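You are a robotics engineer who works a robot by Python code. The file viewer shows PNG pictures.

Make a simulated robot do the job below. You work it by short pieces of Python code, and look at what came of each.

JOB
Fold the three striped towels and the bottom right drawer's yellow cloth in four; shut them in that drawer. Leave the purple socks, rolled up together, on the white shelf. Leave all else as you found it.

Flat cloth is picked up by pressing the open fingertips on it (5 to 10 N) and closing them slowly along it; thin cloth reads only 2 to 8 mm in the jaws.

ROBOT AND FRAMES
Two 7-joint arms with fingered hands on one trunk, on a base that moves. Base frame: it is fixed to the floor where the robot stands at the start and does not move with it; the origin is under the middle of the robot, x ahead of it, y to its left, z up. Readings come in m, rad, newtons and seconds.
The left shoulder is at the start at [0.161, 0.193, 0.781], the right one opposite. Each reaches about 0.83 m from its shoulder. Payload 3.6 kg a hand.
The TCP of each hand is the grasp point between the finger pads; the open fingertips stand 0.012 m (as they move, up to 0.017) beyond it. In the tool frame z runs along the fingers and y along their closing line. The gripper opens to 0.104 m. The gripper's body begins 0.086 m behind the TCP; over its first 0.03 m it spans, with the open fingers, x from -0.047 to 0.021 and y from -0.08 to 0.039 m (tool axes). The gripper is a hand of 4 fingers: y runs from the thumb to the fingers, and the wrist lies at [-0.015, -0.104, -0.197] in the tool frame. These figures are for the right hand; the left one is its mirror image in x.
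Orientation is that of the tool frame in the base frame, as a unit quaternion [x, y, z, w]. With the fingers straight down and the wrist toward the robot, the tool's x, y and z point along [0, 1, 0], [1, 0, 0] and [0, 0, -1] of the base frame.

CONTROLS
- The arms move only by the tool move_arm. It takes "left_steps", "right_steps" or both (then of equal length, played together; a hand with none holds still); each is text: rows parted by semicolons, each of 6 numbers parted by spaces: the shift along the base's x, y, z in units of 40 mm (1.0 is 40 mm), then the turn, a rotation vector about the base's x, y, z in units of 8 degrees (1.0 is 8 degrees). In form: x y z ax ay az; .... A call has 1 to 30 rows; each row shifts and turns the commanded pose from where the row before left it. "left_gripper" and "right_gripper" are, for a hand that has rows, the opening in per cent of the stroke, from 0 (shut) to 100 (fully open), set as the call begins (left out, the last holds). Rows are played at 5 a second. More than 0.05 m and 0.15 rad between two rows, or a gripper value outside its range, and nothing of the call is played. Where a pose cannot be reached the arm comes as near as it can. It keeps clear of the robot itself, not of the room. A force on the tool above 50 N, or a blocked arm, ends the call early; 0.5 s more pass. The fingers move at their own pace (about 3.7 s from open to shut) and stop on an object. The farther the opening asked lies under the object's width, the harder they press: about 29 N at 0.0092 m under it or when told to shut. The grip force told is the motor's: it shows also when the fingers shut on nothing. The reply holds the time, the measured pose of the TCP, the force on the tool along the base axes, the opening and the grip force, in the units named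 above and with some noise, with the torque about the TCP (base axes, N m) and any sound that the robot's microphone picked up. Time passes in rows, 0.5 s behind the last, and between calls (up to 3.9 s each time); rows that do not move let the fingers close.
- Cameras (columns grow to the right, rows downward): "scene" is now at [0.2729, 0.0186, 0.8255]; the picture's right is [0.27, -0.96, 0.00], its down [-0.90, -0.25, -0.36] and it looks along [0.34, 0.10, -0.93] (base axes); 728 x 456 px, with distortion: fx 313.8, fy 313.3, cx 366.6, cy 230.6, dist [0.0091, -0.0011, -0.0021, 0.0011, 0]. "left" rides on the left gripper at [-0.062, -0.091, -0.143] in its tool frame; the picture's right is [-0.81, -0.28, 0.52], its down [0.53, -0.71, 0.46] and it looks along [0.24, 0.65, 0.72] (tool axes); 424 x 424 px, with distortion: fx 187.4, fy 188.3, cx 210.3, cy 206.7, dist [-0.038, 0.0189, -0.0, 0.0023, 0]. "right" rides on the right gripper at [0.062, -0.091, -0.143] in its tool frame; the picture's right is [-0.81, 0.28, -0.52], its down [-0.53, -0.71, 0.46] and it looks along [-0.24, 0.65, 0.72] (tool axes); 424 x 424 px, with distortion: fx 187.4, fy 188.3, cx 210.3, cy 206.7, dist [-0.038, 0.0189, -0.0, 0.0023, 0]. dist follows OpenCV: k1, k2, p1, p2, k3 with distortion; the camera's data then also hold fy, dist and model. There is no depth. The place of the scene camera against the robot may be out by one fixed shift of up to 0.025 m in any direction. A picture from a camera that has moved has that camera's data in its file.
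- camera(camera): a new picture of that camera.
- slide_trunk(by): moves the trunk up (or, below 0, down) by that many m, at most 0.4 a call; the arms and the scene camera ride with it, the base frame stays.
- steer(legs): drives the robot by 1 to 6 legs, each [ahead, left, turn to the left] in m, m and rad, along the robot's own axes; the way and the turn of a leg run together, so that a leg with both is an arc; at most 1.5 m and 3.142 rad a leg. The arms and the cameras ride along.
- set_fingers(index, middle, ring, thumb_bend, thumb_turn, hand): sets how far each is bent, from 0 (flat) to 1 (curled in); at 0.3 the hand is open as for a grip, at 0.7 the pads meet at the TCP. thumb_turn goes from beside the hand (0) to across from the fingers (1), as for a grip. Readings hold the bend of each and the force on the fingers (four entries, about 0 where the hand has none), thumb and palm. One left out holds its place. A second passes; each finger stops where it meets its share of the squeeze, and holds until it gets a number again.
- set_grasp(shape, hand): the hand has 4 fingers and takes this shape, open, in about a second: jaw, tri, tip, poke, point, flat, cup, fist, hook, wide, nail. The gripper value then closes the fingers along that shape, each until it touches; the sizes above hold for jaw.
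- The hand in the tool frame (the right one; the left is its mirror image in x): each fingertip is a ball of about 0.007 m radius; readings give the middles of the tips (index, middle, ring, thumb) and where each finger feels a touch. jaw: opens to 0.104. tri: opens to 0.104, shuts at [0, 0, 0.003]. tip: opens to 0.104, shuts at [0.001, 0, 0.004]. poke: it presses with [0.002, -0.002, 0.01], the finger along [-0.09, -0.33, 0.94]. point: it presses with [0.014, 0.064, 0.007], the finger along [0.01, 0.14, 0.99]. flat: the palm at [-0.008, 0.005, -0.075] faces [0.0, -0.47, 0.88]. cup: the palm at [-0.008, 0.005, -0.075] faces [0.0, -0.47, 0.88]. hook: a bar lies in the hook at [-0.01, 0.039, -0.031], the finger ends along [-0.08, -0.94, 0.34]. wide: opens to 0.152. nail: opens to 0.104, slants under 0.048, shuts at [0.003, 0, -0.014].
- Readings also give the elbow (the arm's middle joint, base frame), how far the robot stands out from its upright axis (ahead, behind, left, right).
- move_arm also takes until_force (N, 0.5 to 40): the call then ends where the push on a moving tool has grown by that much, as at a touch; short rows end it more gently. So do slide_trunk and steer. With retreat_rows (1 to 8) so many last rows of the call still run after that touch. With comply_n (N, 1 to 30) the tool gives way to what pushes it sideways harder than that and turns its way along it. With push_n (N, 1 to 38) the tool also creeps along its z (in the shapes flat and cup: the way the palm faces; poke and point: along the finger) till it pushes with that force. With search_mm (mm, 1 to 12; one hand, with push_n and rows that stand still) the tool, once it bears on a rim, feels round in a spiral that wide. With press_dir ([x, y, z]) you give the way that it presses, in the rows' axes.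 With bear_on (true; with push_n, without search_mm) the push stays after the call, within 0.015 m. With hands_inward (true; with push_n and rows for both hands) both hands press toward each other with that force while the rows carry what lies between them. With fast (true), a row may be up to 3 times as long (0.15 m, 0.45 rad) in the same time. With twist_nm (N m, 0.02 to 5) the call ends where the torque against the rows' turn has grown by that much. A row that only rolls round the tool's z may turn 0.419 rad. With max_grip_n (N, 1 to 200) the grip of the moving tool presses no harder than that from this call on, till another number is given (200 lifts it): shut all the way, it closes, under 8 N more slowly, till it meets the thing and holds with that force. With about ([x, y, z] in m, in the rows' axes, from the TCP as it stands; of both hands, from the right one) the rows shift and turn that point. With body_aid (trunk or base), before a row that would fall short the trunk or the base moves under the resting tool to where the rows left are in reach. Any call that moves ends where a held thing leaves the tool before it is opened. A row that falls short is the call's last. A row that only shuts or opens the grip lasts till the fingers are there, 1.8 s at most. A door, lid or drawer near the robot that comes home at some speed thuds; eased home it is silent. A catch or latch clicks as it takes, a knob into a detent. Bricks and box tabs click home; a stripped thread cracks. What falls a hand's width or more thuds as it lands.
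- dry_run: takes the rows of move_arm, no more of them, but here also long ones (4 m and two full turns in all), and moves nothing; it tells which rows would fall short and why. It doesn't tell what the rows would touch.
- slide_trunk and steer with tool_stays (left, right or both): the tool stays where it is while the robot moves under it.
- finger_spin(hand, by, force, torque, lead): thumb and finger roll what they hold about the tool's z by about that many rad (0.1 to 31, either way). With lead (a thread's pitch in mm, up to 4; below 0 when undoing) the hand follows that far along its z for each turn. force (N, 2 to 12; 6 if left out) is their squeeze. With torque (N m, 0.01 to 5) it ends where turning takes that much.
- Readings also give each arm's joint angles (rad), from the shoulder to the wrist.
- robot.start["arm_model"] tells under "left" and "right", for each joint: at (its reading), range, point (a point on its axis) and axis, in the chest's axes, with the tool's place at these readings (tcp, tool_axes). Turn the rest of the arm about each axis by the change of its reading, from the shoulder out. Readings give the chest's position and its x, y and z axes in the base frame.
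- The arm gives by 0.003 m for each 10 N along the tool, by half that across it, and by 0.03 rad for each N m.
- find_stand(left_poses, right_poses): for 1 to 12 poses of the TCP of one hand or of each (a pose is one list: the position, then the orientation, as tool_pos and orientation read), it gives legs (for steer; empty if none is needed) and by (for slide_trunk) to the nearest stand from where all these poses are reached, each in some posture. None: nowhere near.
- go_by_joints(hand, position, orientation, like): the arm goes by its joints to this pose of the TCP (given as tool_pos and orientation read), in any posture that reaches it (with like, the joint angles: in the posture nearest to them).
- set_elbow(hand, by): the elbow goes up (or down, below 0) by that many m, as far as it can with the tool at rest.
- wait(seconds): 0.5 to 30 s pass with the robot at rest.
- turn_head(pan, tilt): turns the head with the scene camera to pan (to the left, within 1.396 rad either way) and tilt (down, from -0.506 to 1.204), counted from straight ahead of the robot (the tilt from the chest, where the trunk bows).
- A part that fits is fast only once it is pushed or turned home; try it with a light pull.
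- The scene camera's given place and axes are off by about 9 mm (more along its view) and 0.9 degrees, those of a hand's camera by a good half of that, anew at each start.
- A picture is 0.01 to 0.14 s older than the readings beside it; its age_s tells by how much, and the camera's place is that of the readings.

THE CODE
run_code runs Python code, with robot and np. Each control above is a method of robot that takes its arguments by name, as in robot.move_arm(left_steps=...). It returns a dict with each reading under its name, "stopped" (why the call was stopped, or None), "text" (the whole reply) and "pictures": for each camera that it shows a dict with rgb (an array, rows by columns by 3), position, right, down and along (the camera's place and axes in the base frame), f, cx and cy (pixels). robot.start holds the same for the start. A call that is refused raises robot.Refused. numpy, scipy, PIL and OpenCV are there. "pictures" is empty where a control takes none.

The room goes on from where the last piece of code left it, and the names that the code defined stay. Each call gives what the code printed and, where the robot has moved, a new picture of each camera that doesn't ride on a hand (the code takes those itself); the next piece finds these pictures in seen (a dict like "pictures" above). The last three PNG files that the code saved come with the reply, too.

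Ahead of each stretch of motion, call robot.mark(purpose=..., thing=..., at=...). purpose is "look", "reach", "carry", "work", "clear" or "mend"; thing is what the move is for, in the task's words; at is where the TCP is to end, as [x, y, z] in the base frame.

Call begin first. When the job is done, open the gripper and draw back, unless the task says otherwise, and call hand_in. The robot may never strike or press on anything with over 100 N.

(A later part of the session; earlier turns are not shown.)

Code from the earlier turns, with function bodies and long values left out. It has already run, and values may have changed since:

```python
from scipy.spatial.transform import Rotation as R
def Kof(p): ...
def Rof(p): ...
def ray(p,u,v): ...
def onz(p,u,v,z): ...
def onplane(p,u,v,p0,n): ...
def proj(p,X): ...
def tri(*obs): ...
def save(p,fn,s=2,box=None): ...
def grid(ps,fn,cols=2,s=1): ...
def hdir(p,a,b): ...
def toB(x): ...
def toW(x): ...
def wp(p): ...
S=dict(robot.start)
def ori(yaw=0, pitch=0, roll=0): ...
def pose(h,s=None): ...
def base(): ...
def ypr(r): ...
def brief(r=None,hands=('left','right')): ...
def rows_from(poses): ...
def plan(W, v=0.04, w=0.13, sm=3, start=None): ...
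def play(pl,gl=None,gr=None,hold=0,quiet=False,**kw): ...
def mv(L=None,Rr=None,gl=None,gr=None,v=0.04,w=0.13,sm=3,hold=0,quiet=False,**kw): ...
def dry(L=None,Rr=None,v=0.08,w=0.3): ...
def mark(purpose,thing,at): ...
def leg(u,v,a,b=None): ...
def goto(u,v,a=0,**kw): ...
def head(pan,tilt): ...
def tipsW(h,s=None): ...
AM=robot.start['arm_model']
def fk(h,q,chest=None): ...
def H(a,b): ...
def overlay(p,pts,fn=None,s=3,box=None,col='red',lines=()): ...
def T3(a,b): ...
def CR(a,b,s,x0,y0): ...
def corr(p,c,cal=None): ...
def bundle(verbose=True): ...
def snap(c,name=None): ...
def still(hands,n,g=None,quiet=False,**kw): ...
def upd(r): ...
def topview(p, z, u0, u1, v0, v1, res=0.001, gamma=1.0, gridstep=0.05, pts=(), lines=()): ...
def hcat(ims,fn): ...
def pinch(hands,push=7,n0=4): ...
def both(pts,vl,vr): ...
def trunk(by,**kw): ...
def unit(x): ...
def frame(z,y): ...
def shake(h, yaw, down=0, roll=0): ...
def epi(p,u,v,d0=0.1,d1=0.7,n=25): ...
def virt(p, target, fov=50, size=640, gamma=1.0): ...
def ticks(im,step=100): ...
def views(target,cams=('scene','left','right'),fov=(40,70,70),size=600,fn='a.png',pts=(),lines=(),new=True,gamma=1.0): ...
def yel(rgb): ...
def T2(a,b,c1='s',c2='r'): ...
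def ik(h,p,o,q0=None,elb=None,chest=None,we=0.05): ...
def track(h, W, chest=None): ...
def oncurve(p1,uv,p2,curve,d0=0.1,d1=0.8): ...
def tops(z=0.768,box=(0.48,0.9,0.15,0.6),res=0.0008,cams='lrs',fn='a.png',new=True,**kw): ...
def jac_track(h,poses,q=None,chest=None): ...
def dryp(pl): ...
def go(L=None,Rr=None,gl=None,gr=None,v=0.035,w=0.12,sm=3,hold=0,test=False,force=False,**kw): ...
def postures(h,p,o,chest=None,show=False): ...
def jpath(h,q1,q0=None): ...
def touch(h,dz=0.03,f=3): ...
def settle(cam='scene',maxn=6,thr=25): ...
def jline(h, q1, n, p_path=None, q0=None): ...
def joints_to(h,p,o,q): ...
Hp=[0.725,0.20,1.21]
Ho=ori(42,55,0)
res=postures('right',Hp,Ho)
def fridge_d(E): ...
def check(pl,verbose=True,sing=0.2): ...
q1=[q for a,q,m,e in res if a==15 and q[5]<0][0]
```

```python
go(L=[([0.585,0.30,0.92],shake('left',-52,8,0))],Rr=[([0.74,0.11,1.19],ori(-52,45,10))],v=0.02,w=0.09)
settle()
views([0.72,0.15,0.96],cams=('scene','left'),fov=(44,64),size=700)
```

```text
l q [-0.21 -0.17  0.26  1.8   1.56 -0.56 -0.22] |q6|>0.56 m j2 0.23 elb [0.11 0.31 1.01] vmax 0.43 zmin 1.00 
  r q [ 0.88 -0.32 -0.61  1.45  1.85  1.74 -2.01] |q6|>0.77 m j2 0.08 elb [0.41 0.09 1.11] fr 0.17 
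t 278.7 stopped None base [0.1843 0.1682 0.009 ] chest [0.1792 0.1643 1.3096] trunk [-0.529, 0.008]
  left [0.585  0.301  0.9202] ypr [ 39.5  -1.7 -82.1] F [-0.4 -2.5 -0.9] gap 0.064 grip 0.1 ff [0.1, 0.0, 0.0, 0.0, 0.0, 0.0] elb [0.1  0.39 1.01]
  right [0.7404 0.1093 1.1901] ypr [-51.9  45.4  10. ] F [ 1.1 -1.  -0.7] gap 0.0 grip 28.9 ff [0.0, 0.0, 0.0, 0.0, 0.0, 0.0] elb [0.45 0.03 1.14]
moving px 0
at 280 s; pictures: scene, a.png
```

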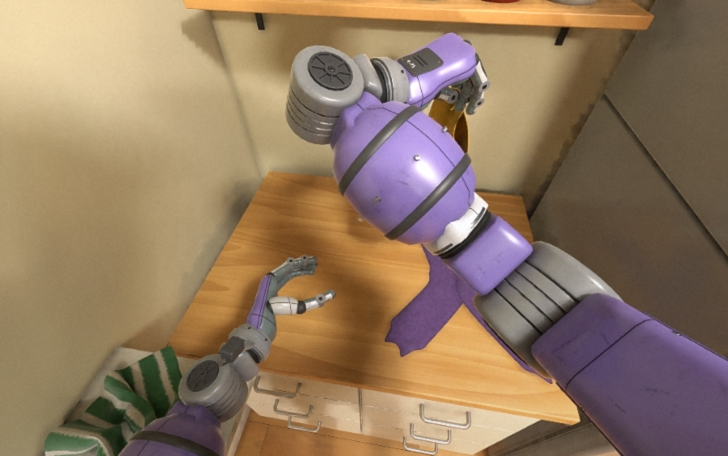

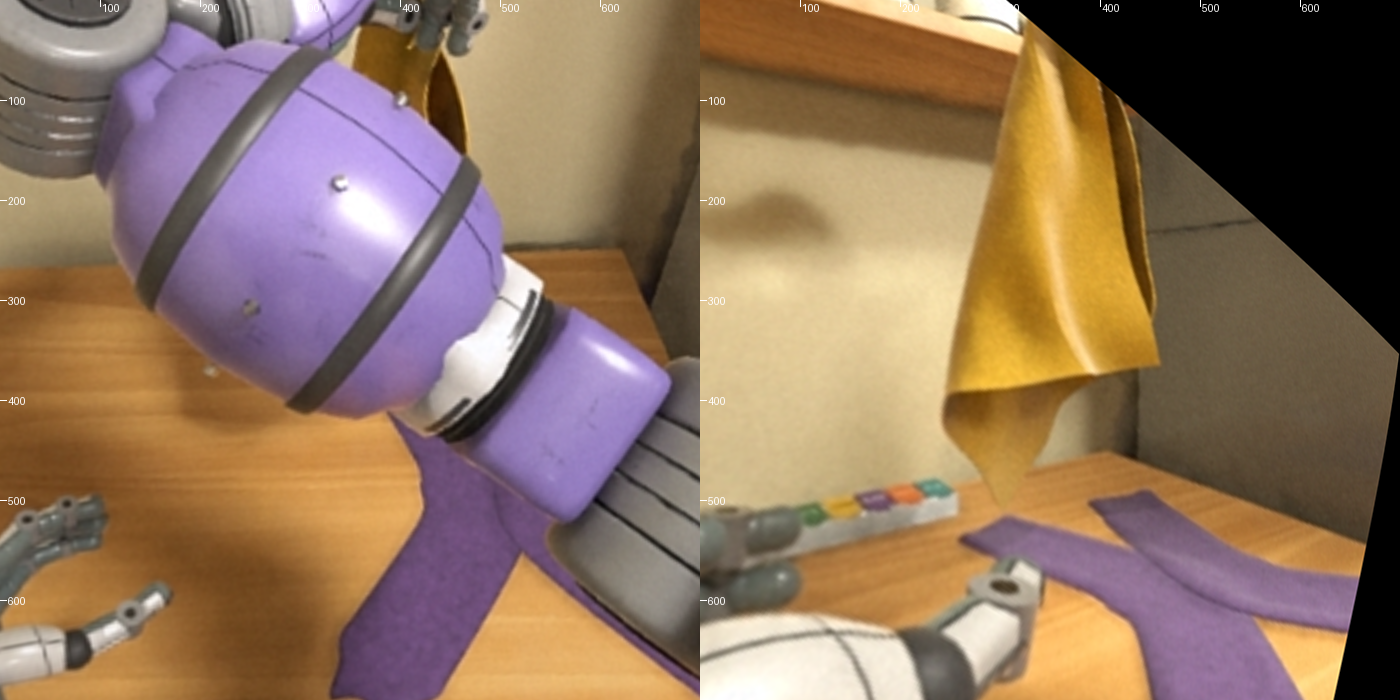

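```python
import inspect
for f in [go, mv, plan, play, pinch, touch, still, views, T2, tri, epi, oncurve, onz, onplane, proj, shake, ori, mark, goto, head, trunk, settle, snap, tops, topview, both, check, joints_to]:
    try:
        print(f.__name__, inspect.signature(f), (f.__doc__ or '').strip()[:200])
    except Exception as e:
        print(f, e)
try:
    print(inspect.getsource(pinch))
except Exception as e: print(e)
brief()
V=views([0.72,0.15,0.98],cams=('scene','left','right'),fov=(60,70,90),size=600)
```

```text
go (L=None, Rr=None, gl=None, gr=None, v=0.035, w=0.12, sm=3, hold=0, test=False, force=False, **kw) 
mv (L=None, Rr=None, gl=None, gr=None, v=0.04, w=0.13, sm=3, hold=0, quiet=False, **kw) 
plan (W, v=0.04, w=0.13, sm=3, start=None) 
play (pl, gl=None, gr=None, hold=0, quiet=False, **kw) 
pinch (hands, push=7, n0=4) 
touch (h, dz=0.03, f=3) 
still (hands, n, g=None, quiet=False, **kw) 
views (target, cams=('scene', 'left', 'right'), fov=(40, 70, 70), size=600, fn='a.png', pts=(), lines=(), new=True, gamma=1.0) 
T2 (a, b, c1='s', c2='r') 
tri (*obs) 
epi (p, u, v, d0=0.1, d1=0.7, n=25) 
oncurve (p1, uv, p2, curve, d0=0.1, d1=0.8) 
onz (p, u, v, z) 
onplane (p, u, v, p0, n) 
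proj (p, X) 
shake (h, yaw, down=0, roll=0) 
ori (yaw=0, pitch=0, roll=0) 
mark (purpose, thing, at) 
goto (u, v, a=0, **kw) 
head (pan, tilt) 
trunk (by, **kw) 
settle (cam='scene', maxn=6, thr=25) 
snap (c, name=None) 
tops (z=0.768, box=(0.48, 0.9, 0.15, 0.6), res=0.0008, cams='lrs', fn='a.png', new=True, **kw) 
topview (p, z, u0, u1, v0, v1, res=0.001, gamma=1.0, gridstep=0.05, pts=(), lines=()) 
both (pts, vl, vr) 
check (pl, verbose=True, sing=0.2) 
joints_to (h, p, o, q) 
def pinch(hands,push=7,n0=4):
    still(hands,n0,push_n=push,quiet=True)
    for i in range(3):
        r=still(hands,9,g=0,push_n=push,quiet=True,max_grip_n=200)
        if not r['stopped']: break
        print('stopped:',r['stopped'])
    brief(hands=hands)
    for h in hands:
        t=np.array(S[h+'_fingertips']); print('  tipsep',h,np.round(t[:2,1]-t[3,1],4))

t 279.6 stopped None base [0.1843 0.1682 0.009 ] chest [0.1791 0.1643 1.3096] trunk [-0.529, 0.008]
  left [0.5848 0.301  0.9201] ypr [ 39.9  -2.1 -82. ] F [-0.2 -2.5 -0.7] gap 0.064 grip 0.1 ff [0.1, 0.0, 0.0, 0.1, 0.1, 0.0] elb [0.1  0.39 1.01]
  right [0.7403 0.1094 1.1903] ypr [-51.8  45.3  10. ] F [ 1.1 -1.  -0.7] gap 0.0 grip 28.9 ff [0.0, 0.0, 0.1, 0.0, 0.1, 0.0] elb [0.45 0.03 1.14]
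at 281 s; pictures: a.png
```

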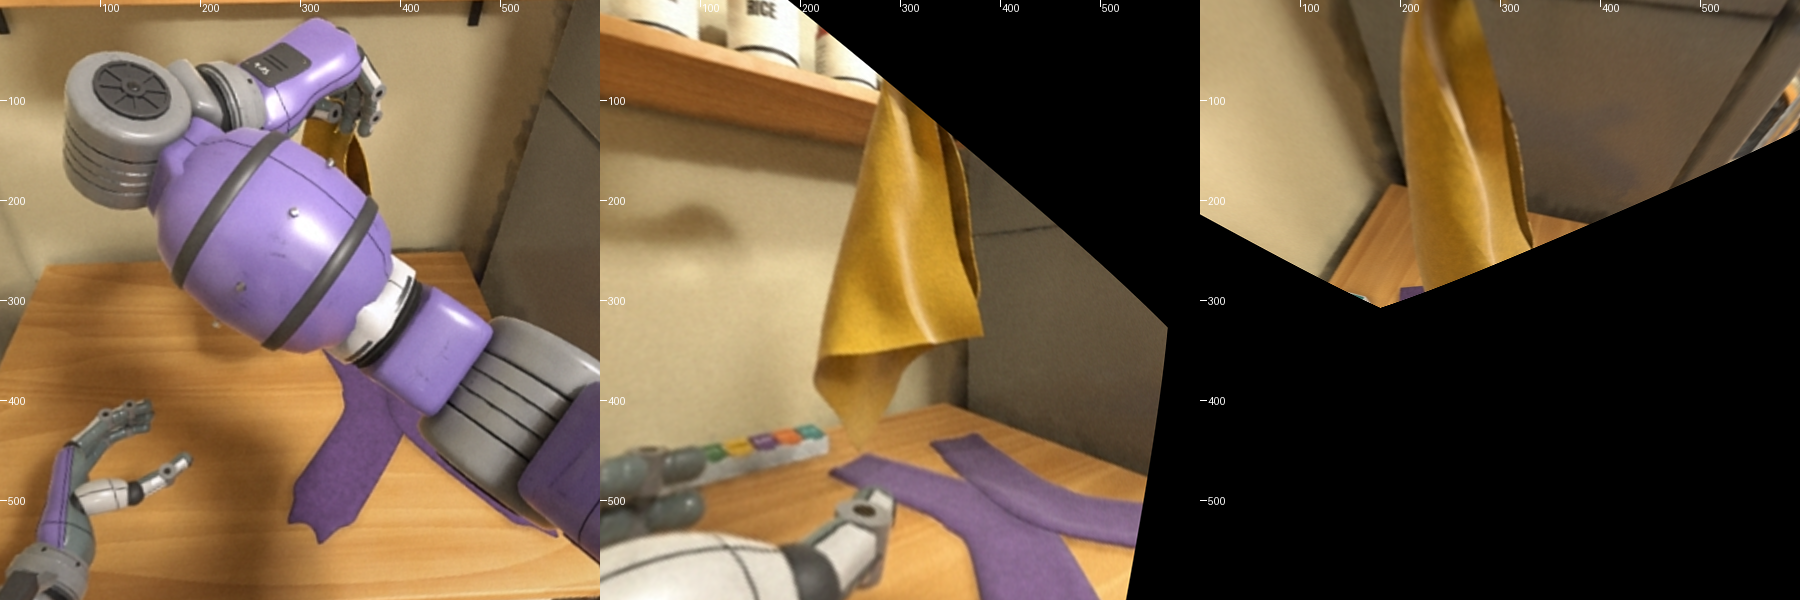

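```python
from PIL import Image
Pr=snap('right'); Pl=snap('left'); Ps=snap('scene')
print(Pl.keys())
for P_ in (Pr,Pl,Ps): print(np.round(P_['position'],3), np.round(P_['along'],2))
im=np.concatenate([np.array(Image.fromarray(P_['rgb']).resize((848,848),Image.LANCZOS)) for P_ in (Pl,Pr)],1)
Image.fromarray(im).save('a.png')
print(S['left_joints'] if 'left_joints' in S else [k for k in S.keys()])
```

```text
dict_keys(['position', 'right', 'down', 'along', 'f', 'cx', 'cy', 'fy', 'dist', 'model', 'age_s', 'rgb', 'W', 'raw', 'c', 'S'])
[0.685 0.276 1.233] [ 0.41 -0.91 -0.09]
[0.433 0.345 1.   ] [ 0.93 -0.14 -0.34]
[0.293 0.171 1.401] [ 0.65  0.1  -0.75]
['stopped', 'text', 't', 'left_tool_pos', 'left_orientation', 'left_wrist_force', 'left_torque', 'left_finger_gap', 'left_grasp_force', 'left_shape', 'left_bend', 'left_finger forces', 'left_fingertips', 'left_joint angles', 'left_elbow', 'right_tool_pos', 'right_orientation', 'right_wrist_force', 'right_torque', 'right_finger_gap', 'right_grasp_force', 'right_shape', 'right_bend', 'right_finger forces', 'right_fingertips', 'right_joint angles', 'right_elbow', 'trunk travel left (down, up)', 'robot x, y, heading', 'stands out', 'chest position', 'chest axes', 'head pan, tilt', 'pictures', 'arm_model', "right joints allow a turn about the tool's z of", 'right_touch', 'left_mean force', 'right_mean force', 'stops so far', 'stopped in row 10 (right hand)', "left joints allow a turn about the tool's z of", 'stopped in row 8 (right hand)', 'stopped in row 4 (right hand)', 'stopped in row 7 (right hand)', 'the right forearm leant on something, up to 32 N', 'stopped in row 1 (right hand)', 'the right forearm leant on something, up to 4 N', 'stopped in row 7 (left hand)', 'stopped in row 6 (left hand)', 'stopped in row 2 (left hand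)', 'the right forearm leant on something, up to 31 N', 'the right forearm leant on something, up to 7 N']
at 281 s; pictures: a.png
```

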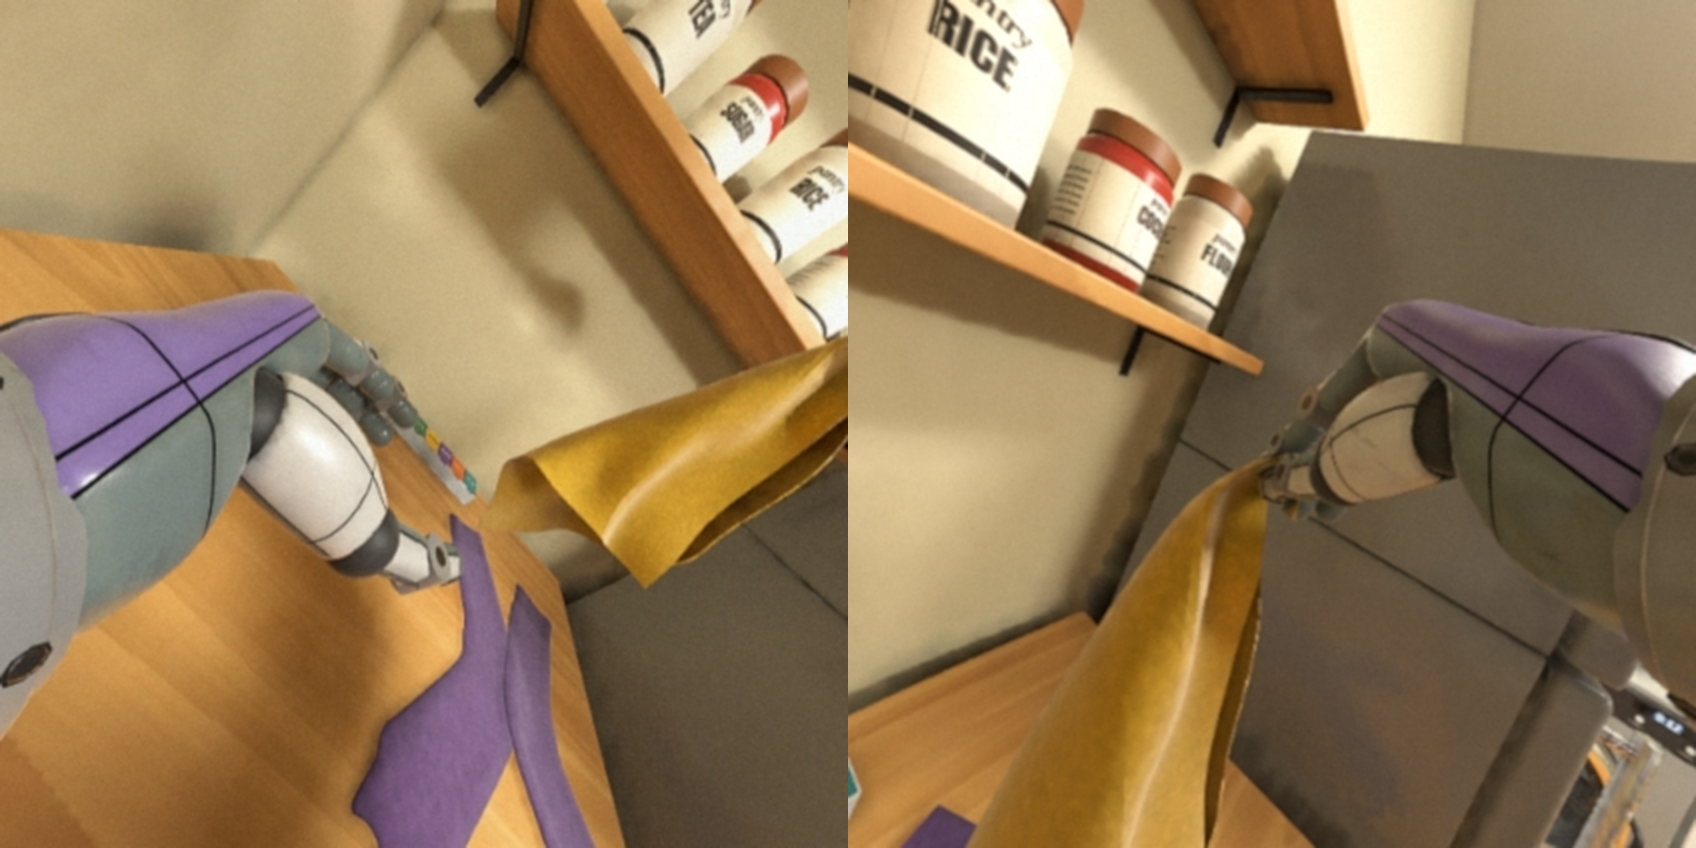

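```python
def hl(x,y): return ((x+0.5)/2-0.5,(y+0.5)/2-0.5)
def hr(x,y): return ((x-848+0.5)/2-0.5,(y+0.5)/2-0.5)
def ray_(P,uv):
    a=onplane(P,uv[0],uv[1],P['position']+P['along'],P['along'])-P['position']; return a/np.linalg.norm(a)
def show_curve(curveL,curveR,name):
    for q in curveL:
        try:
            r=oncurve(Pl,hl(*q),Pr,[hr(*c) for c in curveR])
            print(name,q,r)
        except Exception as e: print(name,q,e)
show_curve([(845,412),(800,455),(760,490),(700,540),(645,588)],[(1264,520),(1258,590),(1235,670),(1210,790),(1205,848),(1200,900)],'AB')
show_curve([(800,395),(760,420),(700,452),(640,500),(605,545)],[(1225,500),(1208,560),(1198,630),(1170,720),(1130,845),(1110,900)],'hi')
show_curve([(845,440),(790,485),(740,522),(690,558)],[(1265,520),(1262,600),(1250,700),(1225,790),(1212,845),(1205,900)],'AD')
for q in [(645,588),(605,545),(540,458),(503,465),(485,522)]:
    d=ray_(Pl,hl(*q)); print(q,[np.round(Pl['position']+d*t,3) for t in (0.30,0.35,0.40,0.45)])
```

```text
AB (845, 412) [(array([0.7294, 0.109 , 1.1325]), np.float64(0.2))]
AB (800, 455) [(array([0.7288, 0.0946, 1.0962]), np.float64(0.2))]
AB (760, 490) [(array([0.7254, 0.086 , 1.0609]), np.float64(0.4))]
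AB (700, 540) [(array([0.7153, 0.0784, 1.0038]), np.float64(0.2))]
AB (645, 588) [(array([0.6962, 0.0784, 0.9481]), np.float64(0.8))]
hi (800, 395) [(array([0.7467, 0.1256, 1.124 ]), np.float64(0.3))]
hi (760, 420) [(array([0.7396, 0.1287, 1.0918]), np.float64(0.4))]
hi (700, 452) [(array([0.73  , 0.137 , 1.0442]), np.float64(0.4))]
hi (640, 500) [(array([0.73  , 0.126 , 0.9864]), np.float64(0.1))]
hi (605, 545) [(array([0.739 , 0.0963, 0.9372]), np.float64(0.1))]
AD (845, 440) [(array([0.7341, 0.0846, 1.1254]), np.float64(0.2))]
AD (790, 485) [(array([0.7179, 0.085 , 1.0769]), np.float64(0.2))]
AD (740, 522) [(array([0.71  , 0.0823, 1.0342]), np.float64(0.3))]
AD (690, 558) [(array([0.7039, 0.0783, 0.9895]), np.float64(0.3))]
(645, 588) [array([0.642, 0.134, 0.959]), array([0.676, 0.098, 0.952]), array([0.711, 0.063, 0.945]), array([0.746, 0.028, 0.938])]
(605, 545) [array([0.663, 0.158, 0.953]), array([0.701, 0.127, 0.945]), array([0.739, 0.096, 0.937]), array([0.778, 0.065, 0.929])]
(540, 458) [array([0.701, 0.22 , 0.95 ]), array([0.746, 0.199, 0.942]), array([0.79 , 0.179, 0.934]), array([0.835, 0.158, 0.925])]
(503, 465) [array([0.701, 0.232, 0.925]), array([0.745, 0.214, 0.912]), array([0.79 , 0.195, 0.9  ]), array([0.834, 0.176, 0.887])]
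(485, 522) [array([0.678, 0.212, 0.891]), array([0.719, 0.19 , 0.873]), array([0.76 , 0.167, 0.854]), array([0.801, 0.145, 0.836])]
at 281 s; pictures: none, as the robot has not moved
```

```python
def sup(h,ayaw,adown,roll):
    # hand axis (37 deg from tool z toward y) at yaw/down; roll 0 = palm down, +90 = handshake, +180 = palm up
    a=np.array([np.cos(np.radians(adown))*np.cos(np.radians(ayaw)),np.cos(np.radians(adown))*np.sin(np.radians(ayaw)),-np.sin(np.radians(adown))])
    n=unit(np.array([0,0,1.])-a*a[2]); s=1 if h=='right' else -1
    n=R.from_rotvec(s*np.radians(roll)*a).apply(n)
    return frame(0.799*a-0.602*n,0.602*a+0.799*n)
def exitdir(h,o):
    x=o.as_matrix()[:,0]*(1 if h=='right' else -1); return round(np.degrees(np.arctan2(x[1],x[0]))),round(np.degrees(np.arcsin(x[2])))
def desc(h,o):
    M=o.as_matrix(); a=0.799*M[:,2]+0.602*M[:,1]; n=-0.602*M[:,2]+0.799*M[:,1]; n0=unit(np.array([0,0,1.])-a*a[2]); s=1 if h=='right' else -1
    return np.round([np.degrees(np.arctan2(a[1],a[0])),-np.degrees(np.arcsin(a[2])),s*np.degrees(np.arctan2(np.dot(np.cross(n0,n),a),np.dot(n0,n)))])
print(desc('right',pose('right')[1]),exitdir('right',pose('right')[1]),desc('left',pose('left')[1]))
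for ay,ad,rl in [(10,50,150),(0,45,130),(0,35,130),(-10,35,120),(10,35,140)]:
    o=sup('right',ay,ad,rl); om=sup('right',(ay-45)/2,(ad+15)/2+8,rl/2)
    print((ay,ad,rl),exitdir('right',o),np.round(o.as_matrix()[:,2],2))
    go(Rr=[((0.745,0.11,1.18),om),((0.75,0.13,1.18),o)],test=True)
```

```text
[-50.   8.  10.] (38, 10) [-15.   7.  85.]
(10, 50, 150) (-56, 19) [ 0.85  0.45 -0.28]
  r q [ 0.82 -0.39 -0.09  1.87  2.85  1.87 -0.66] |q6|>1.84 m j6 0.00 elb [0.4  0.09 1.1 ] fr 0.26 
test True True
(0, 45, 130) (-50, 33) [ 0.84  0.46 -0.29]
  r q [ 0.76 -0.39 -0.16  1.9   2.72  1.76 -0.86] |q6|>1.76 m j6 0.00 elb [0.39 0.1  1.09] fr 0.26 
test True True
(0, 35, 130) (-56, 39) [ 0.88  0.46 -0.14]
  r q [ 0.63 -0.4  -0.19  1.98  2.7   1.53 -0.87] |q6|>1.53 m j6 0.00 elb [0.35 0.1  1.07] fr 0.26 
test True True
(-10, 35, 120) (-55, 45) [ 0.9   0.37 -0.21]
  r q [ 0.65 -0.38 -0.28  1.93  2.54  1.57 -0.83] |q6|>1.57 m j6 0.00 elb [0.36 0.09 1.07] fr 0.26 
test True True
(10, 35, 140) (-54, 32) [ 0.84  0.54 -0.08]
  r q [ 0.62 -0.4  -0.07  2.01  2.86  1.53 -0.92] |q6|>1.53 m j2 0.00 elb [0.36 0.1  1.07] fr 0.26 
DRY: right hand would fall short: row 19 (row 19: the arm would meet the robot's body; short by 0.001 m and 0.07 rad; another posture of the arm reaches the last pose; with body_aid the robot looks for a place from which the rows are in reach)
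test True False
at 281 s; pictures: scene
```

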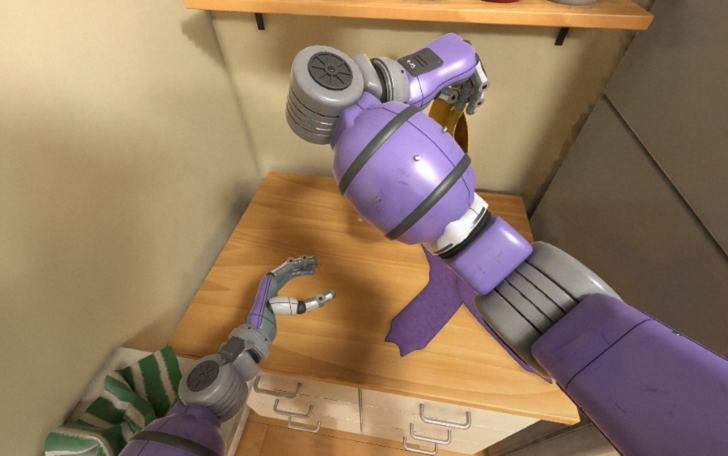

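```python
V=views([0.78,0.16,0.86],cams=('scene','left'),fov=(18,36),size=700)
d=ray_(Pl,hl(485,522))
for t in (0.35,0.40,0.45,0.5): 
    X=Pl['position']+d*t; print(np.round(X,3),np.round(proj(V['s'],X),0))
```

```text
Traceback (most recent call last):
  File "code101", line 2, in <module>
    V=views([0.78,0.16,0.86],cams=('scene','left'),fov=(18,36),size=700)
  File "code47", line 27, in views
    V[c[0]]=virt(P[c[0]],target,f,size,gamma); ims.append(ticks(overlay(V[c[0]],pts,None,1,lines=lines)))
    ~^^^^^^
TypeError: 'NoneType' object does not support item assignment
at 281 s; pictures: none, as the robot has not moved
```

```python
V={}
views([0.78,0.16,0.86],cams=('scene','left'),fov=(18,36),size=700)
d=ray_(Pl,hl(485,522))
for t in (0.35,0.40,0.45,0.5): 
    X=Pl['position']+d*t; print(np.round(X,3),np.round(proj(V['s'],X),0))
```

```text
[0.719 0.19  0.873] [[257. 470.]]
[0.76  0.167 0.854] [[328. 406.]]
[0.801 0.145 0.836] [[391. 349.]]
[0.842 0.123 0.818] [[448. 298.]]
at 281 s; pictures: a.png
```

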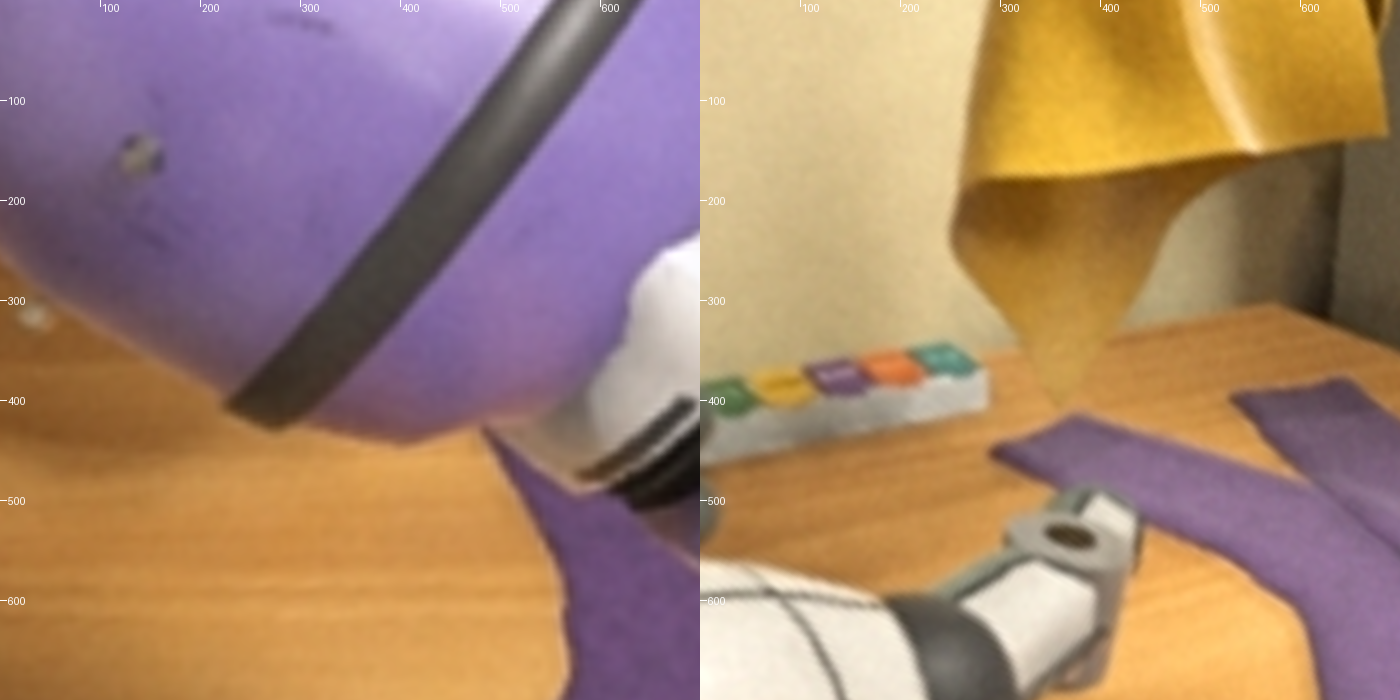

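```python
Vl0=V['l']
for yw,dn,rl in [(-62,12,0),(-66,12,0),(-70,12,0),(-66,15,10)]:
    print(yw,dn,rl); go(L=[((0.735,0.25,0.875),shake('left',yw,dn,rl)),((0.78,0.155,0.872),None)],test=True)
```

```text
-62 12 0
  l q [ 0.54 -0.16  0.02  0.8   1.94 -0.38 -0.76] |q6|>0.23 m j2 0.24 elb [0.34 0.31 1.03] vmax 0.41 zmin 1.00 
test True True
-66 12 0
  l q [ 0.58 -0.12 -0.02  0.75  1.95 -0.44 -0.72] |q6|>0.24 m j2 0.29 elb [0.35 0.32 1.04] vmax 0.41 zmin 1.00 
test True True
-70 12 0
  l q [ 0.63 -0.08 -0.05  0.67  1.96 -0.51 -0.71] |q6|>0.24 m j2 0.32 elb [0.37 0.33 1.04] vmax 0.42 zmin 1.00 
test True True
-66 15 10
  l q [ 0.61 -0.14  0.09  0.66  1.98 -0.55 -1.02] |q6|>0.25 m j2 0.26 elb [0.36 0.32 1.04] vmax 0.40 zmin 1.00 
test True True
at 281 s; pictures: scene
```

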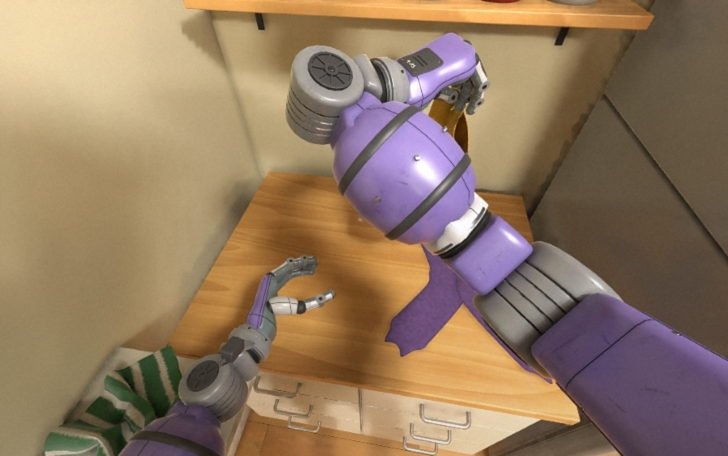

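```python
mark('reach','yellow cloth',(0.78,0.155,0.872))
go(L=[((0.735,0.25,0.875),shake('left',-64,12))],gl=55)
V['l0']=Vl0
views([0.78,0.16,0.87],cams=('scene','left'),fov=(30,50),size=700)
```

```text
l q [ 0.35  0.1  -0.1   1.11  1.9  -0.43 -0.43] |q6|>0.23 m j2 0.51 elb [0.29 0.39 1.01] vmax 0.41 zmin 1.00 
t 282.6 stopped None base [0.1843 0.1683 0.009 ] chest [0.179  0.1643 1.3096] trunk [-0.529, 0.008]
  left [0.7354 0.2501 0.8751] ypr [ 24.8   1.1 -78.4] F [-0.9 -2.1 -1.4] gap 0.0572 grip 0.0 ff [0.0, 0.0, 0.0, 0.0, 0.1, 0.1] elb [0.29 0.38 1.01]
at 283 s; pictures: scene, a.png
```

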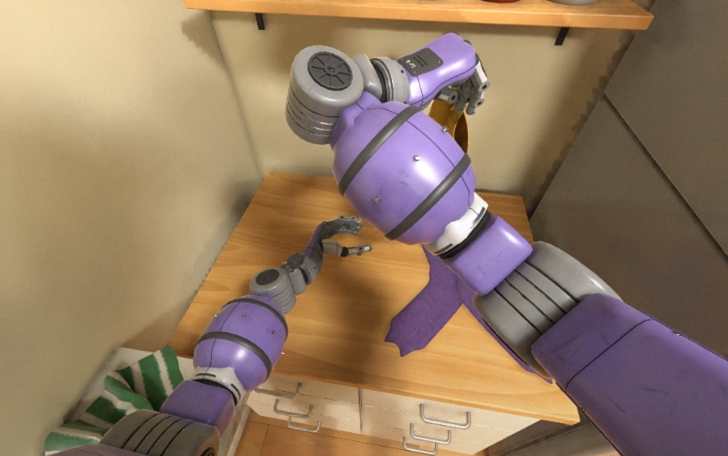

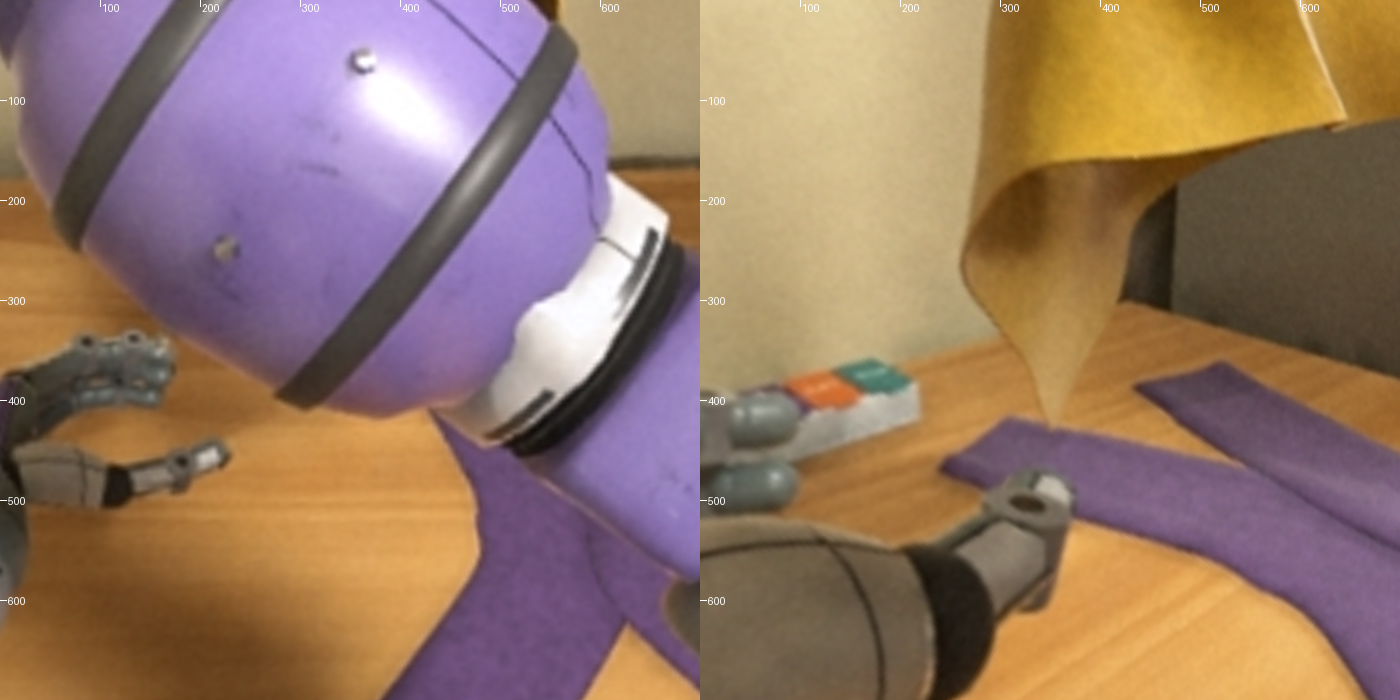

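```python
print(tri((V['l0'],360,412),(V['l'],353,430)))
print(tri((V['l0'],555,153),(V['l'],645,125)))
for q in [(320,350),(290,315),(263,265),(290,200),(340,168)]:
    print(q,oncurve(V['l'],q,V['l0'],[(360,412),(330,365),(305,315),(275,280),(251,235),(258,200),(270,181),(330,176),(450,167),(555,153)]))
for q in [(380,375),(415,290),(435,225)]:
    print(q,oncurve(V['l'],q,V['l0'],[(360,412),(395,360),(430,300),(465,230),(485,198),(530,172)]))
```

```text
(array([0.7928, 0.1476, 0.8282]), [0.0017, 0.0017])
(array([0.6971, 0.1327, 0.9468]), [0.001, 0.001])
(320, 350) [(array([0.7645, 0.1856, 0.8807]), np.float64(0.5))]
(290, 315) [(array([0.7682, 0.1938, 0.8927]), np.float64(0.2))]
(263, 265) [(array([0.7671, 0.2034, 0.9098]), np.float64(0.2))]
(290, 200) [(array([0.7424, 0.2119, 0.9319]), np.float64(0.2)), (array([ 1.207, -0.135,  0.835]), np.float64(3.6)), (array([ 1.184 , -0.1178,  0.8398]), np.float64(3.8)), (array([ 1.1627, -0.1019,  0.8443]), np.float64(4.0)), (array([ 1.1421, -0.0865,  0.8486]), np.float64(4.2)), (array([ 1.1223, -0.0717,  0.8527]), np.float64(4.4)), (array([ 1.1041, -0.0581,  0.8565]), np.float64(4.6)), (array([ 1.0875, -0.0457,  0.8599]), np.float64(4.8)), (array([ 1.0708, -0.0333,  0.8634]), np.float64(5.1)), (array([ 1.055 , -0.0215,  0.8667]), np.float64(5.3)), (array([ 1.0408, -0.0109,  0.8697]), np.float64(5.5)), (array([ 1.0265, -0.0002,  0.8726]), np.float64(5.7)), (array([1.0131, 0.0098, 0.8754]), np.float64(5.9)), (array([1.0004, 0.0193, 0.8781]), np.float64(6.1)), (array([0.9885, 0.0281, 0.8806]), np.float64(6.3)), (array([0.9766, 0.037 , 0.883 ]), np.float64(6.6)), (array([0.9656, 0.0453, 0.8853]), np.float64(6.8)), (array([0.9553, 0.0529, 0.8875]), np.float64(7.0)), (array([0.945 , 0.0606, 0.8896]), np.float64(7.2)), (array([0.9355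, 0.0677, 0.8916]), np.float64(7.4)), (array([0.926 , 0.0748, 0.8936]), np.float64(7.6)), (array([0.9086, 0.0878, 0.8972]), np.float64(8.0)), (array([0.892 , 0.1002, 0.9007]), np.float64(8.5)), (array([0.8769, 0.1114, 0.9038]), np.float64(8.9)), (array([0.8627, 0.1221, 0.9068]), np.float64(9.3)), (array([0.8492, 0.1321, 0.9096]), np.float64(9.7))]
(340, 168) [(array([0.7123, 0.2219, 0.943 ]), np.float64(1.9)), (array([0.7772, 0.1663, 0.9323]), np.float64(9.7))]
(380, 375) [(array([0.7983, 0.1277, 0.8458]), np.float64(0.6))]
(415, 290) [(array([0.8037, 0.1033, 0.8753]), np.float64(0.5))]
(435, 225) [(array([0.8159, 0.0793, 0.8972]), np.float64(0.2))]
at 283 s; pictures: none, as the robot has not moved
```

```python
mark('reach','yellow cloth',(0.788,0.147,0.857))
go(L=[((0.762,0.203,0.862),shake('left',-66,10)),((0.788,0.147,0.857),None)],v=0.025)
views([0.79,0.15,0.86],cams=('left',),fov=(50,),size=600,fn='b.png',pts=[pose('left')[0]])
```

```text
l q [ 0.77 -0.16  0.22  0.32  2.09 -0.62 -1.1 ] |q6|>0.47 m j2 0.24 elb [0.4  0.31 1.07] vmax 0.38 zmin 1.01 
t 284.6 stopped None base [0.1843 0.1682 0.009 ] chest [0.1791 0.1643 1.3095] trunk [-0.529, 0.008]
  left [0.7872 0.1463 0.857 ] ypr [ 23.8   0.1 -79.9] F [-1.1 -2.1 -1.5] gap 0.0572 grip 0.0 ff [0.1, 0.0, 0.0, 0.0, 0.0, 0.0] elb [0.4  0.32 1.07]
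at 285 s; pictures: scene, b.png
```

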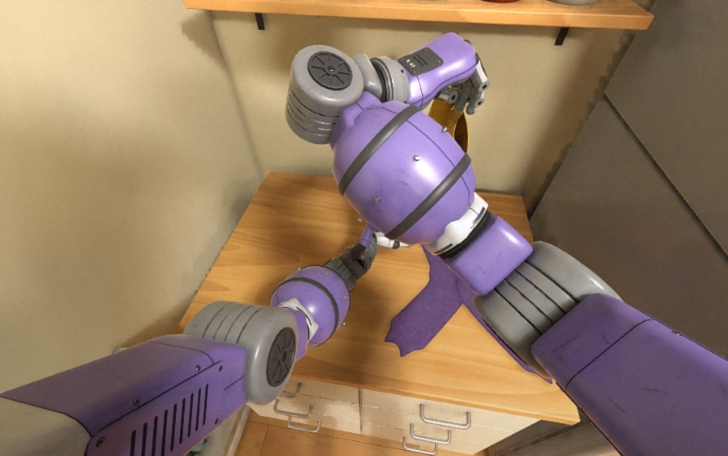

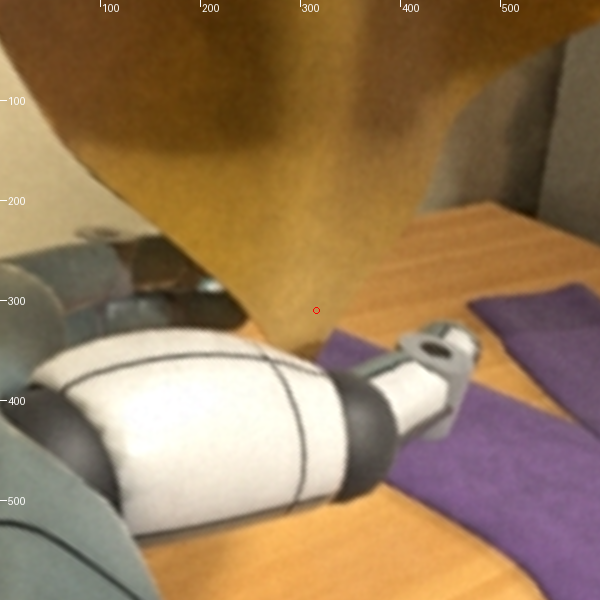

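```python
def tipsep(h):
    t=np.array(S[h+'_fingertips']); return np.round(t[:3,1]-t[3,1],4)
def shut(hands,n=10):
    for i in range(3):
        r=still(hands,n if i==0 else 4,g=0,quiet=True,max_grip_n=200)
        if not r['stopped']: break
    brief(hands=hands)
    for h in hands: print('  tipsep',h,tipsep(h))
shut(['left'])
print(tipsep('right'))
views([0.79,0.15,0.87],cams=('left',),fov=(60,),size=600,fn='b.png',pts=[pose('left')[0]])
```

```text
t 288.4 stopped None base [0.1843 0.1682 0.009 ] chest [0.1792 0.1643 1.3095] trunk [-0.529, 0.008]
  left [0.7873 0.1465 0.857 ] ypr [ 23.8   0.1 -79.9] F [-1.  -2.1 -1.3] gap 0.0 grip 28.4 ff [0.1, 0.0, 0.0, 0.0, 0.1, 0.0] elb [0.4  0.32 1.07]
  tipsep left [0.0094 0.0058 0.0057]
[ 0.0063 -0.0063  0.0013]
at 289 s; pictures: scene, b.png
```

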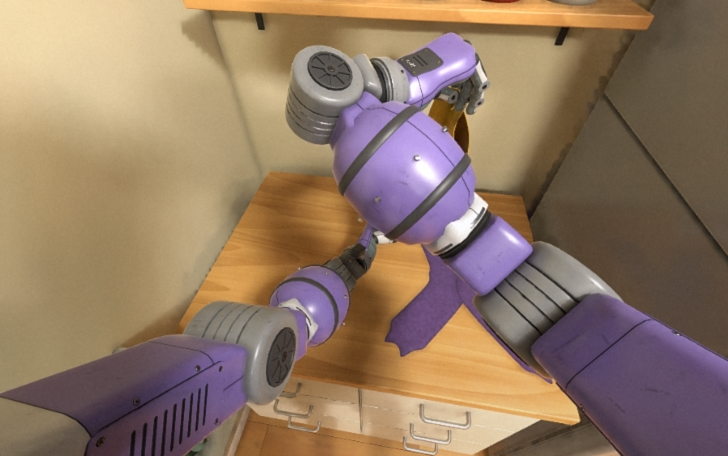

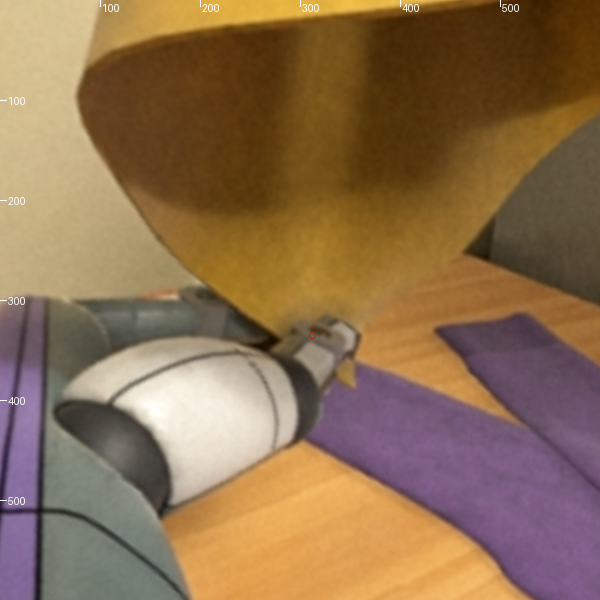

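```python
print(desc('left',pose('left')[1]))
L1=[((0.72,0.19,0.90),sup('left',-28,14,90)),((0.63,0.22,0.99),sup('left',-25,25,100))]
R1=[((0.77,0.13,1.17),sup('right',-40,10,10)),((0.81,0.15,1.13),sup('right',-28,12,10))]
go(L=L1,Rr=R1,test=True)
L2=L1+[((0.63,0.26,1.02),sup('left',-20,30,105)),((0.70,0.31,1.19),sup('left',-5,38,122))]
R2=R1+[((0.74,0.03,1.13),sup('right',-10,12,20)),((0.62,-0.02,1.10),sup('right',-5,12,50))]
go(L=L2,Rr=R2,test=True)
print(exitdir('left',L2[-1][1]),np.round(L2[-1][1].as_matrix()[:,2],2))
```

```text
[-29.   8.  84.]
  l q [ 0.77  0.91 -1.33  2.09  2.83  0.74 -0.04] |q6|>0.12 m j5 0.03 elb [0.33 0.59 1.14] vmax 0.59 zmin 1.02 ['WALL', 'SING']
  r q [ 1.02 -0.05 -0.88  1.39  2.46  1.56 -1.8 ] |q6|>1.56 m j6 0.02 elb [0.45 0.01 1.12] fr 0.24 
test False True
  l q [ 2.21  0.96 -2.57  2.21  2.84  0.79  1.24] |q6|>0.07 m j3 0.00 elb [0.38 0.6  1.37] vmax 0.60 zmin 1.02 ['WALL', 'SING', 'REACH']
  r q [ 0.06  0.71 -0.34  2.47  2.77  1.08 -1.31] |q6|>1.08 m j6 0.02 elb [ 0.2  -0.22  1.06] fr 0.10 ['FRIDGE']
DRY: left hand would fall short: row 12, 13, 14, 15, 16, 17, 18 (row 12: joint 3, 5 at its end (1 is at the shoulder); short by 0.012 m and 0.035 rad; another posture of the arm reaches the last pose; with body_aid the robot looks for a place from which the rows are in reach)
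test False False
(40, 42) [ 0.78 -0.58 -0.24]
(h, p, o, chest=None, show=False)
at 289 s; pictures: scene
```

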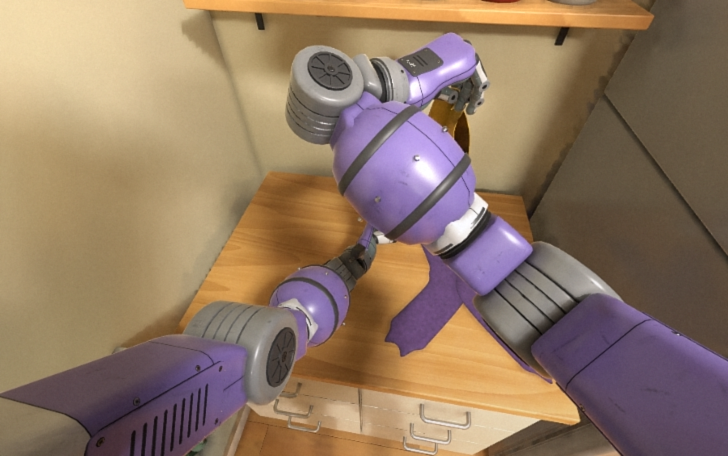

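```python
L1=[((0.73,0.16,0.89),sup('left',-42,20,90)),((0.62,0.20,0.99),sup('left',-45,28,98))]
R1=[((0.77,0.12,1.17),sup('right',-40,10,10)),((0.81,0.14,1.13),sup('right',-28,12,10))]
go(L=L1,Rr=R1,test=True)
L2=L1+[((0.64,0.24,1.03),sup('left',-35,35,105)),((0.70,0.31,1.19),sup('left',-8,38,122))]
R2=R1+[((0.80,0.05,1.13),sup('right',-20,12,20)),((0.72,-0.02,1.12),sup('right',-10,12,40))]
go(L=L2,Rr=R2,test=True)
print('taker postures')
for p,o in [((0.60,0.16,0.96),sup('right',10,25,85)),((0.62,0.10,0.98),sup('right',5,30,70))]:
    postures('right',np.array(p),o,show=True)
```

```text
l q [ 1.41  0.92 -1.99  1.98  2.69  0.39  0.31] |q6|>0.01 m j5 0.17 elb [0.39 0.59 1.23] vmax 0.59 zmin 1.03 ['WALL', 'SING']
  r q [ 1.01 -0.03 -0.87  1.42  2.47  1.55 -1.81] |q6|>1.55 m j6 0.02 elb [0.45 0.   1.12] fr 0.23 
test False True
  l q [ 2.2   0.99 -2.54  2.19  2.83  0.71  1.22] |q6|>0.02 m j3 0.02 elb [0.37 0.61 1.37] vmax 0.61 zmin 1.03 ['WALL', 'SING', 'REACH']
  r q [ 0.47  0.59 -0.47  2.18  2.85  1.18 -1.55] |q6|>1.18 m j5 0.01 elb [ 0.31 -0.19  1.06] fr 0.11 ['FRIDGE']
test False True
taker postures
   -15 [-0.16 -0.07 -0.35  2.08 -0.33 -0.68  1.64] m 0.33 [0.13 0.   1.  ]
   -15 [-0.16 -0.07 -0.35  2.08  2.81  0.68 -1.5 ] m 0.05 [0.13 0.   1.  ]
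   0 [-0.07  0.12 -0.5   2.08 -0.45 -0.77  1.97] m 0.43 [ 0.16 -0.05  1.  ]
   0 [-0.07  0.12 -0.5   2.08  2.69  0.77 -1.17] m 0.17 [ 0.16 -0.05  1.  ]
   15 [ 0.05  0.31 -0.67  2.08 -0.53 -0.88  2.25] m 0.43 [ 0.19 -0.1   1.  ]
   15 [ 0.05  0.31 -0.67  2.08  2.62  0.88 -0.89] m 0.25 [ 0.19 -0.1   1.  ]
   30 [ 0.22  0.46 -0.88  2.08 -0.55 -1.    2.5 ] m 0.43 [ 0.24 -0.15  1.02]
   30 [ 0.22  0.46 -0.88  2.08  2.59  1.   -0.64] m 0.27 [ 0.24 -0.15  1.02]
   45 [ 0.43  0.58 -1.13  2.08 -0.54 -1.12  2.73] m 0.28 [ 0.29 -0.18  1.04]
   45 [ 0.43  0.58 -1.13  2.08  2.6   1.12 -0.42] m 0.26 [ 0.29 -0.18  1.04]
   60 [ 0.68  0.64 -1.42  2.08 -0.51 -1.24  2.94] m 0.06 [ 0.34 -0.19  1.08]
   60 [ 0.68  0.64 -1.42  2.08  2.63  1.24 -0.2 ] m 0.23 [ 0.34 -0.19  1.08]
   80 [ 1.04  0.62 -1.83  2.08  2.72  1.38  0.09] m 0.14 [ 0.41 -0.19  1.13]
   -15 [-0.08 -0.16 -0.16  2.19 -0.17 -0.93  1.17] m 0.24 [0.16 0.03 1.  ]
   0 [-0.03  0.06 -0.3   2.19 -0.23 -0.98  1.46] m 0.32 [ 0.17 -0.04  0.99]
   15 [ 0.06  0.27 -0.45  2.19 -0.27 -1.04  1.74] m 0.32 [ 0.2 -0.1  1. ]
   15 [ 0.06  0.27 -0.45  2.19  2.86  1.04 -1.39] m 0.00 [ 0.2 -0.1  1. ]
   30 [ 0.18  0.46 -0.62  2.19 -0.29 -1.1   2.  ] m 0.32 [ 0.23 -0.15  1.02]
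   30 [ 0.18  0.46 -0.62  2.19  2.85  1.11 -1.14] m 0.01 [ 0.23 -0.15  1.02]
   45 [ 0.35  0.63 -0.85  2.19 -0.29 -1.17  2.25] m 0.32 [ 0.27 -0.19  1.05]
   45 [ 0.35  0.63 -0.85  2.19  2.85  1.17 -0.89] m 0.02 [ 0.27 -0.19  1.05]
   60 [ 0.6   0.75 -1.14  2.19 -0.28 -1.24  2.5 ] m 0.32 [ 0.32 -0.22  1.09]
   60 [ 0.59  0.75 -1.14  2.19  2.86  1.24 -0.64] m 0.00 [ 0.32 -0.22  1.09]
   80 [ 1.01  0.81 -1.61  2.19 -0.23 -1.32  2.82] m 0.18 [ 0.38 -0.23  1.15]
at 289 s; pictures: scene
```

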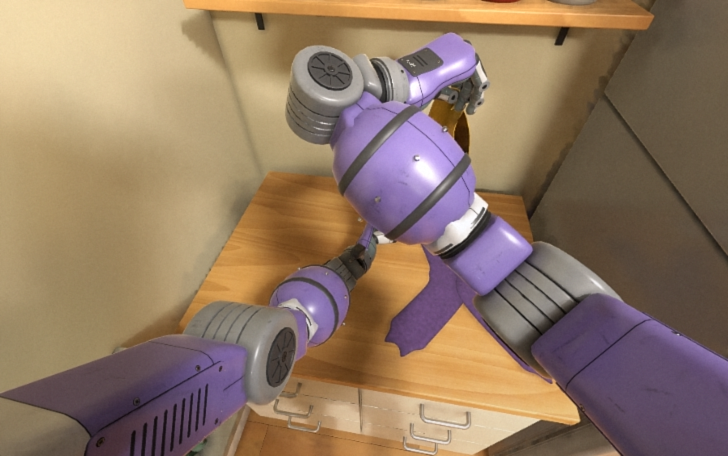

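```python
def q6min(h,W):
    pl=plan({h:W},0.035,0.12,3)[h]; T=jac_track(h,pl[1:]); Q=np.array([t[0] for t in T]); E=np.array([t[2][3] for t in T])
    return np.abs(Q[:,5]).min(),Q[-1],E[-1],E[:,1].max(),max(t[1] for t in T)
for y1,d1,y2,d2 in [(-50,10,-55,25),(-55,15,-58,30),(-48,5,-55,15),(-55,8,-60,20)]:
    W=[((0.73,0.17,0.89),sup('left',y1,d1,88)),((0.64,0.20,0.99),sup('left',y2,d2,95))]
    m,q,e,vm,err=q6min('left',W); print(y1,d1,y2,d2,'%.2f'%m,np.round(q,2),np.round(e,2),'%.2f %.3f'%(vm,err))
    W+=[((0.65,0.24,1.06),sup('left',-42,35,105)),((0.70,0.31,1.19),sup('left',-8,38,122))]
    m,q,e,vm,err=q6min('left',W); print('   ','%.2f'%m,np.round(q,2),np.round(e,2),'%.2f %.3f'%(vm,err))
```

```text
-50 10 -55 25 0.30 [ 0.75  0.85 -1.05  1.77  1.41 -0.32  1.13] [0.34 0.57 1.13] 0.57 0.000
    0.30 [ 0.88  0.75 -0.56  2.24  0.58 -1.54  2.86] [0.37 0.56 1.14] 0.59 0.000
-55 15 -58 30 0.43 [ 0.78  0.83 -1.03  1.76  1.4  -0.47  1.14] [0.34 0.57 1.13] 0.57 0.000
    0.42 [ 0.91  0.78 -0.6   2.24  0.59 -1.52  2.89] [0.37 0.57 1.15] 0.60 0.000
-48 5 -55 15 0.37 [ 0.49  0.72 -0.75  1.68  1.84 -0.37  0.51] [0.3  0.55 1.08] 0.55 0.000
    0.21 [ 0.85  0.71 -0.51  2.24  0.55 -1.57  2.82] [0.37 0.55 1.13] 0.59 0.000
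-55 8 -60 20 0.51 [ 0.57  0.72 -0.76  1.66  1.75 -0.51  0.61] [0.32 0.55 1.09] 0.55 0.000
    0.41 [ 0.85  0.72 -0.52  2.24  0.56 -1.56  2.82] [0.37 0.55 1.14] 0.59 0.000
at 289 s; pictures: none, as the robot has not moved
```

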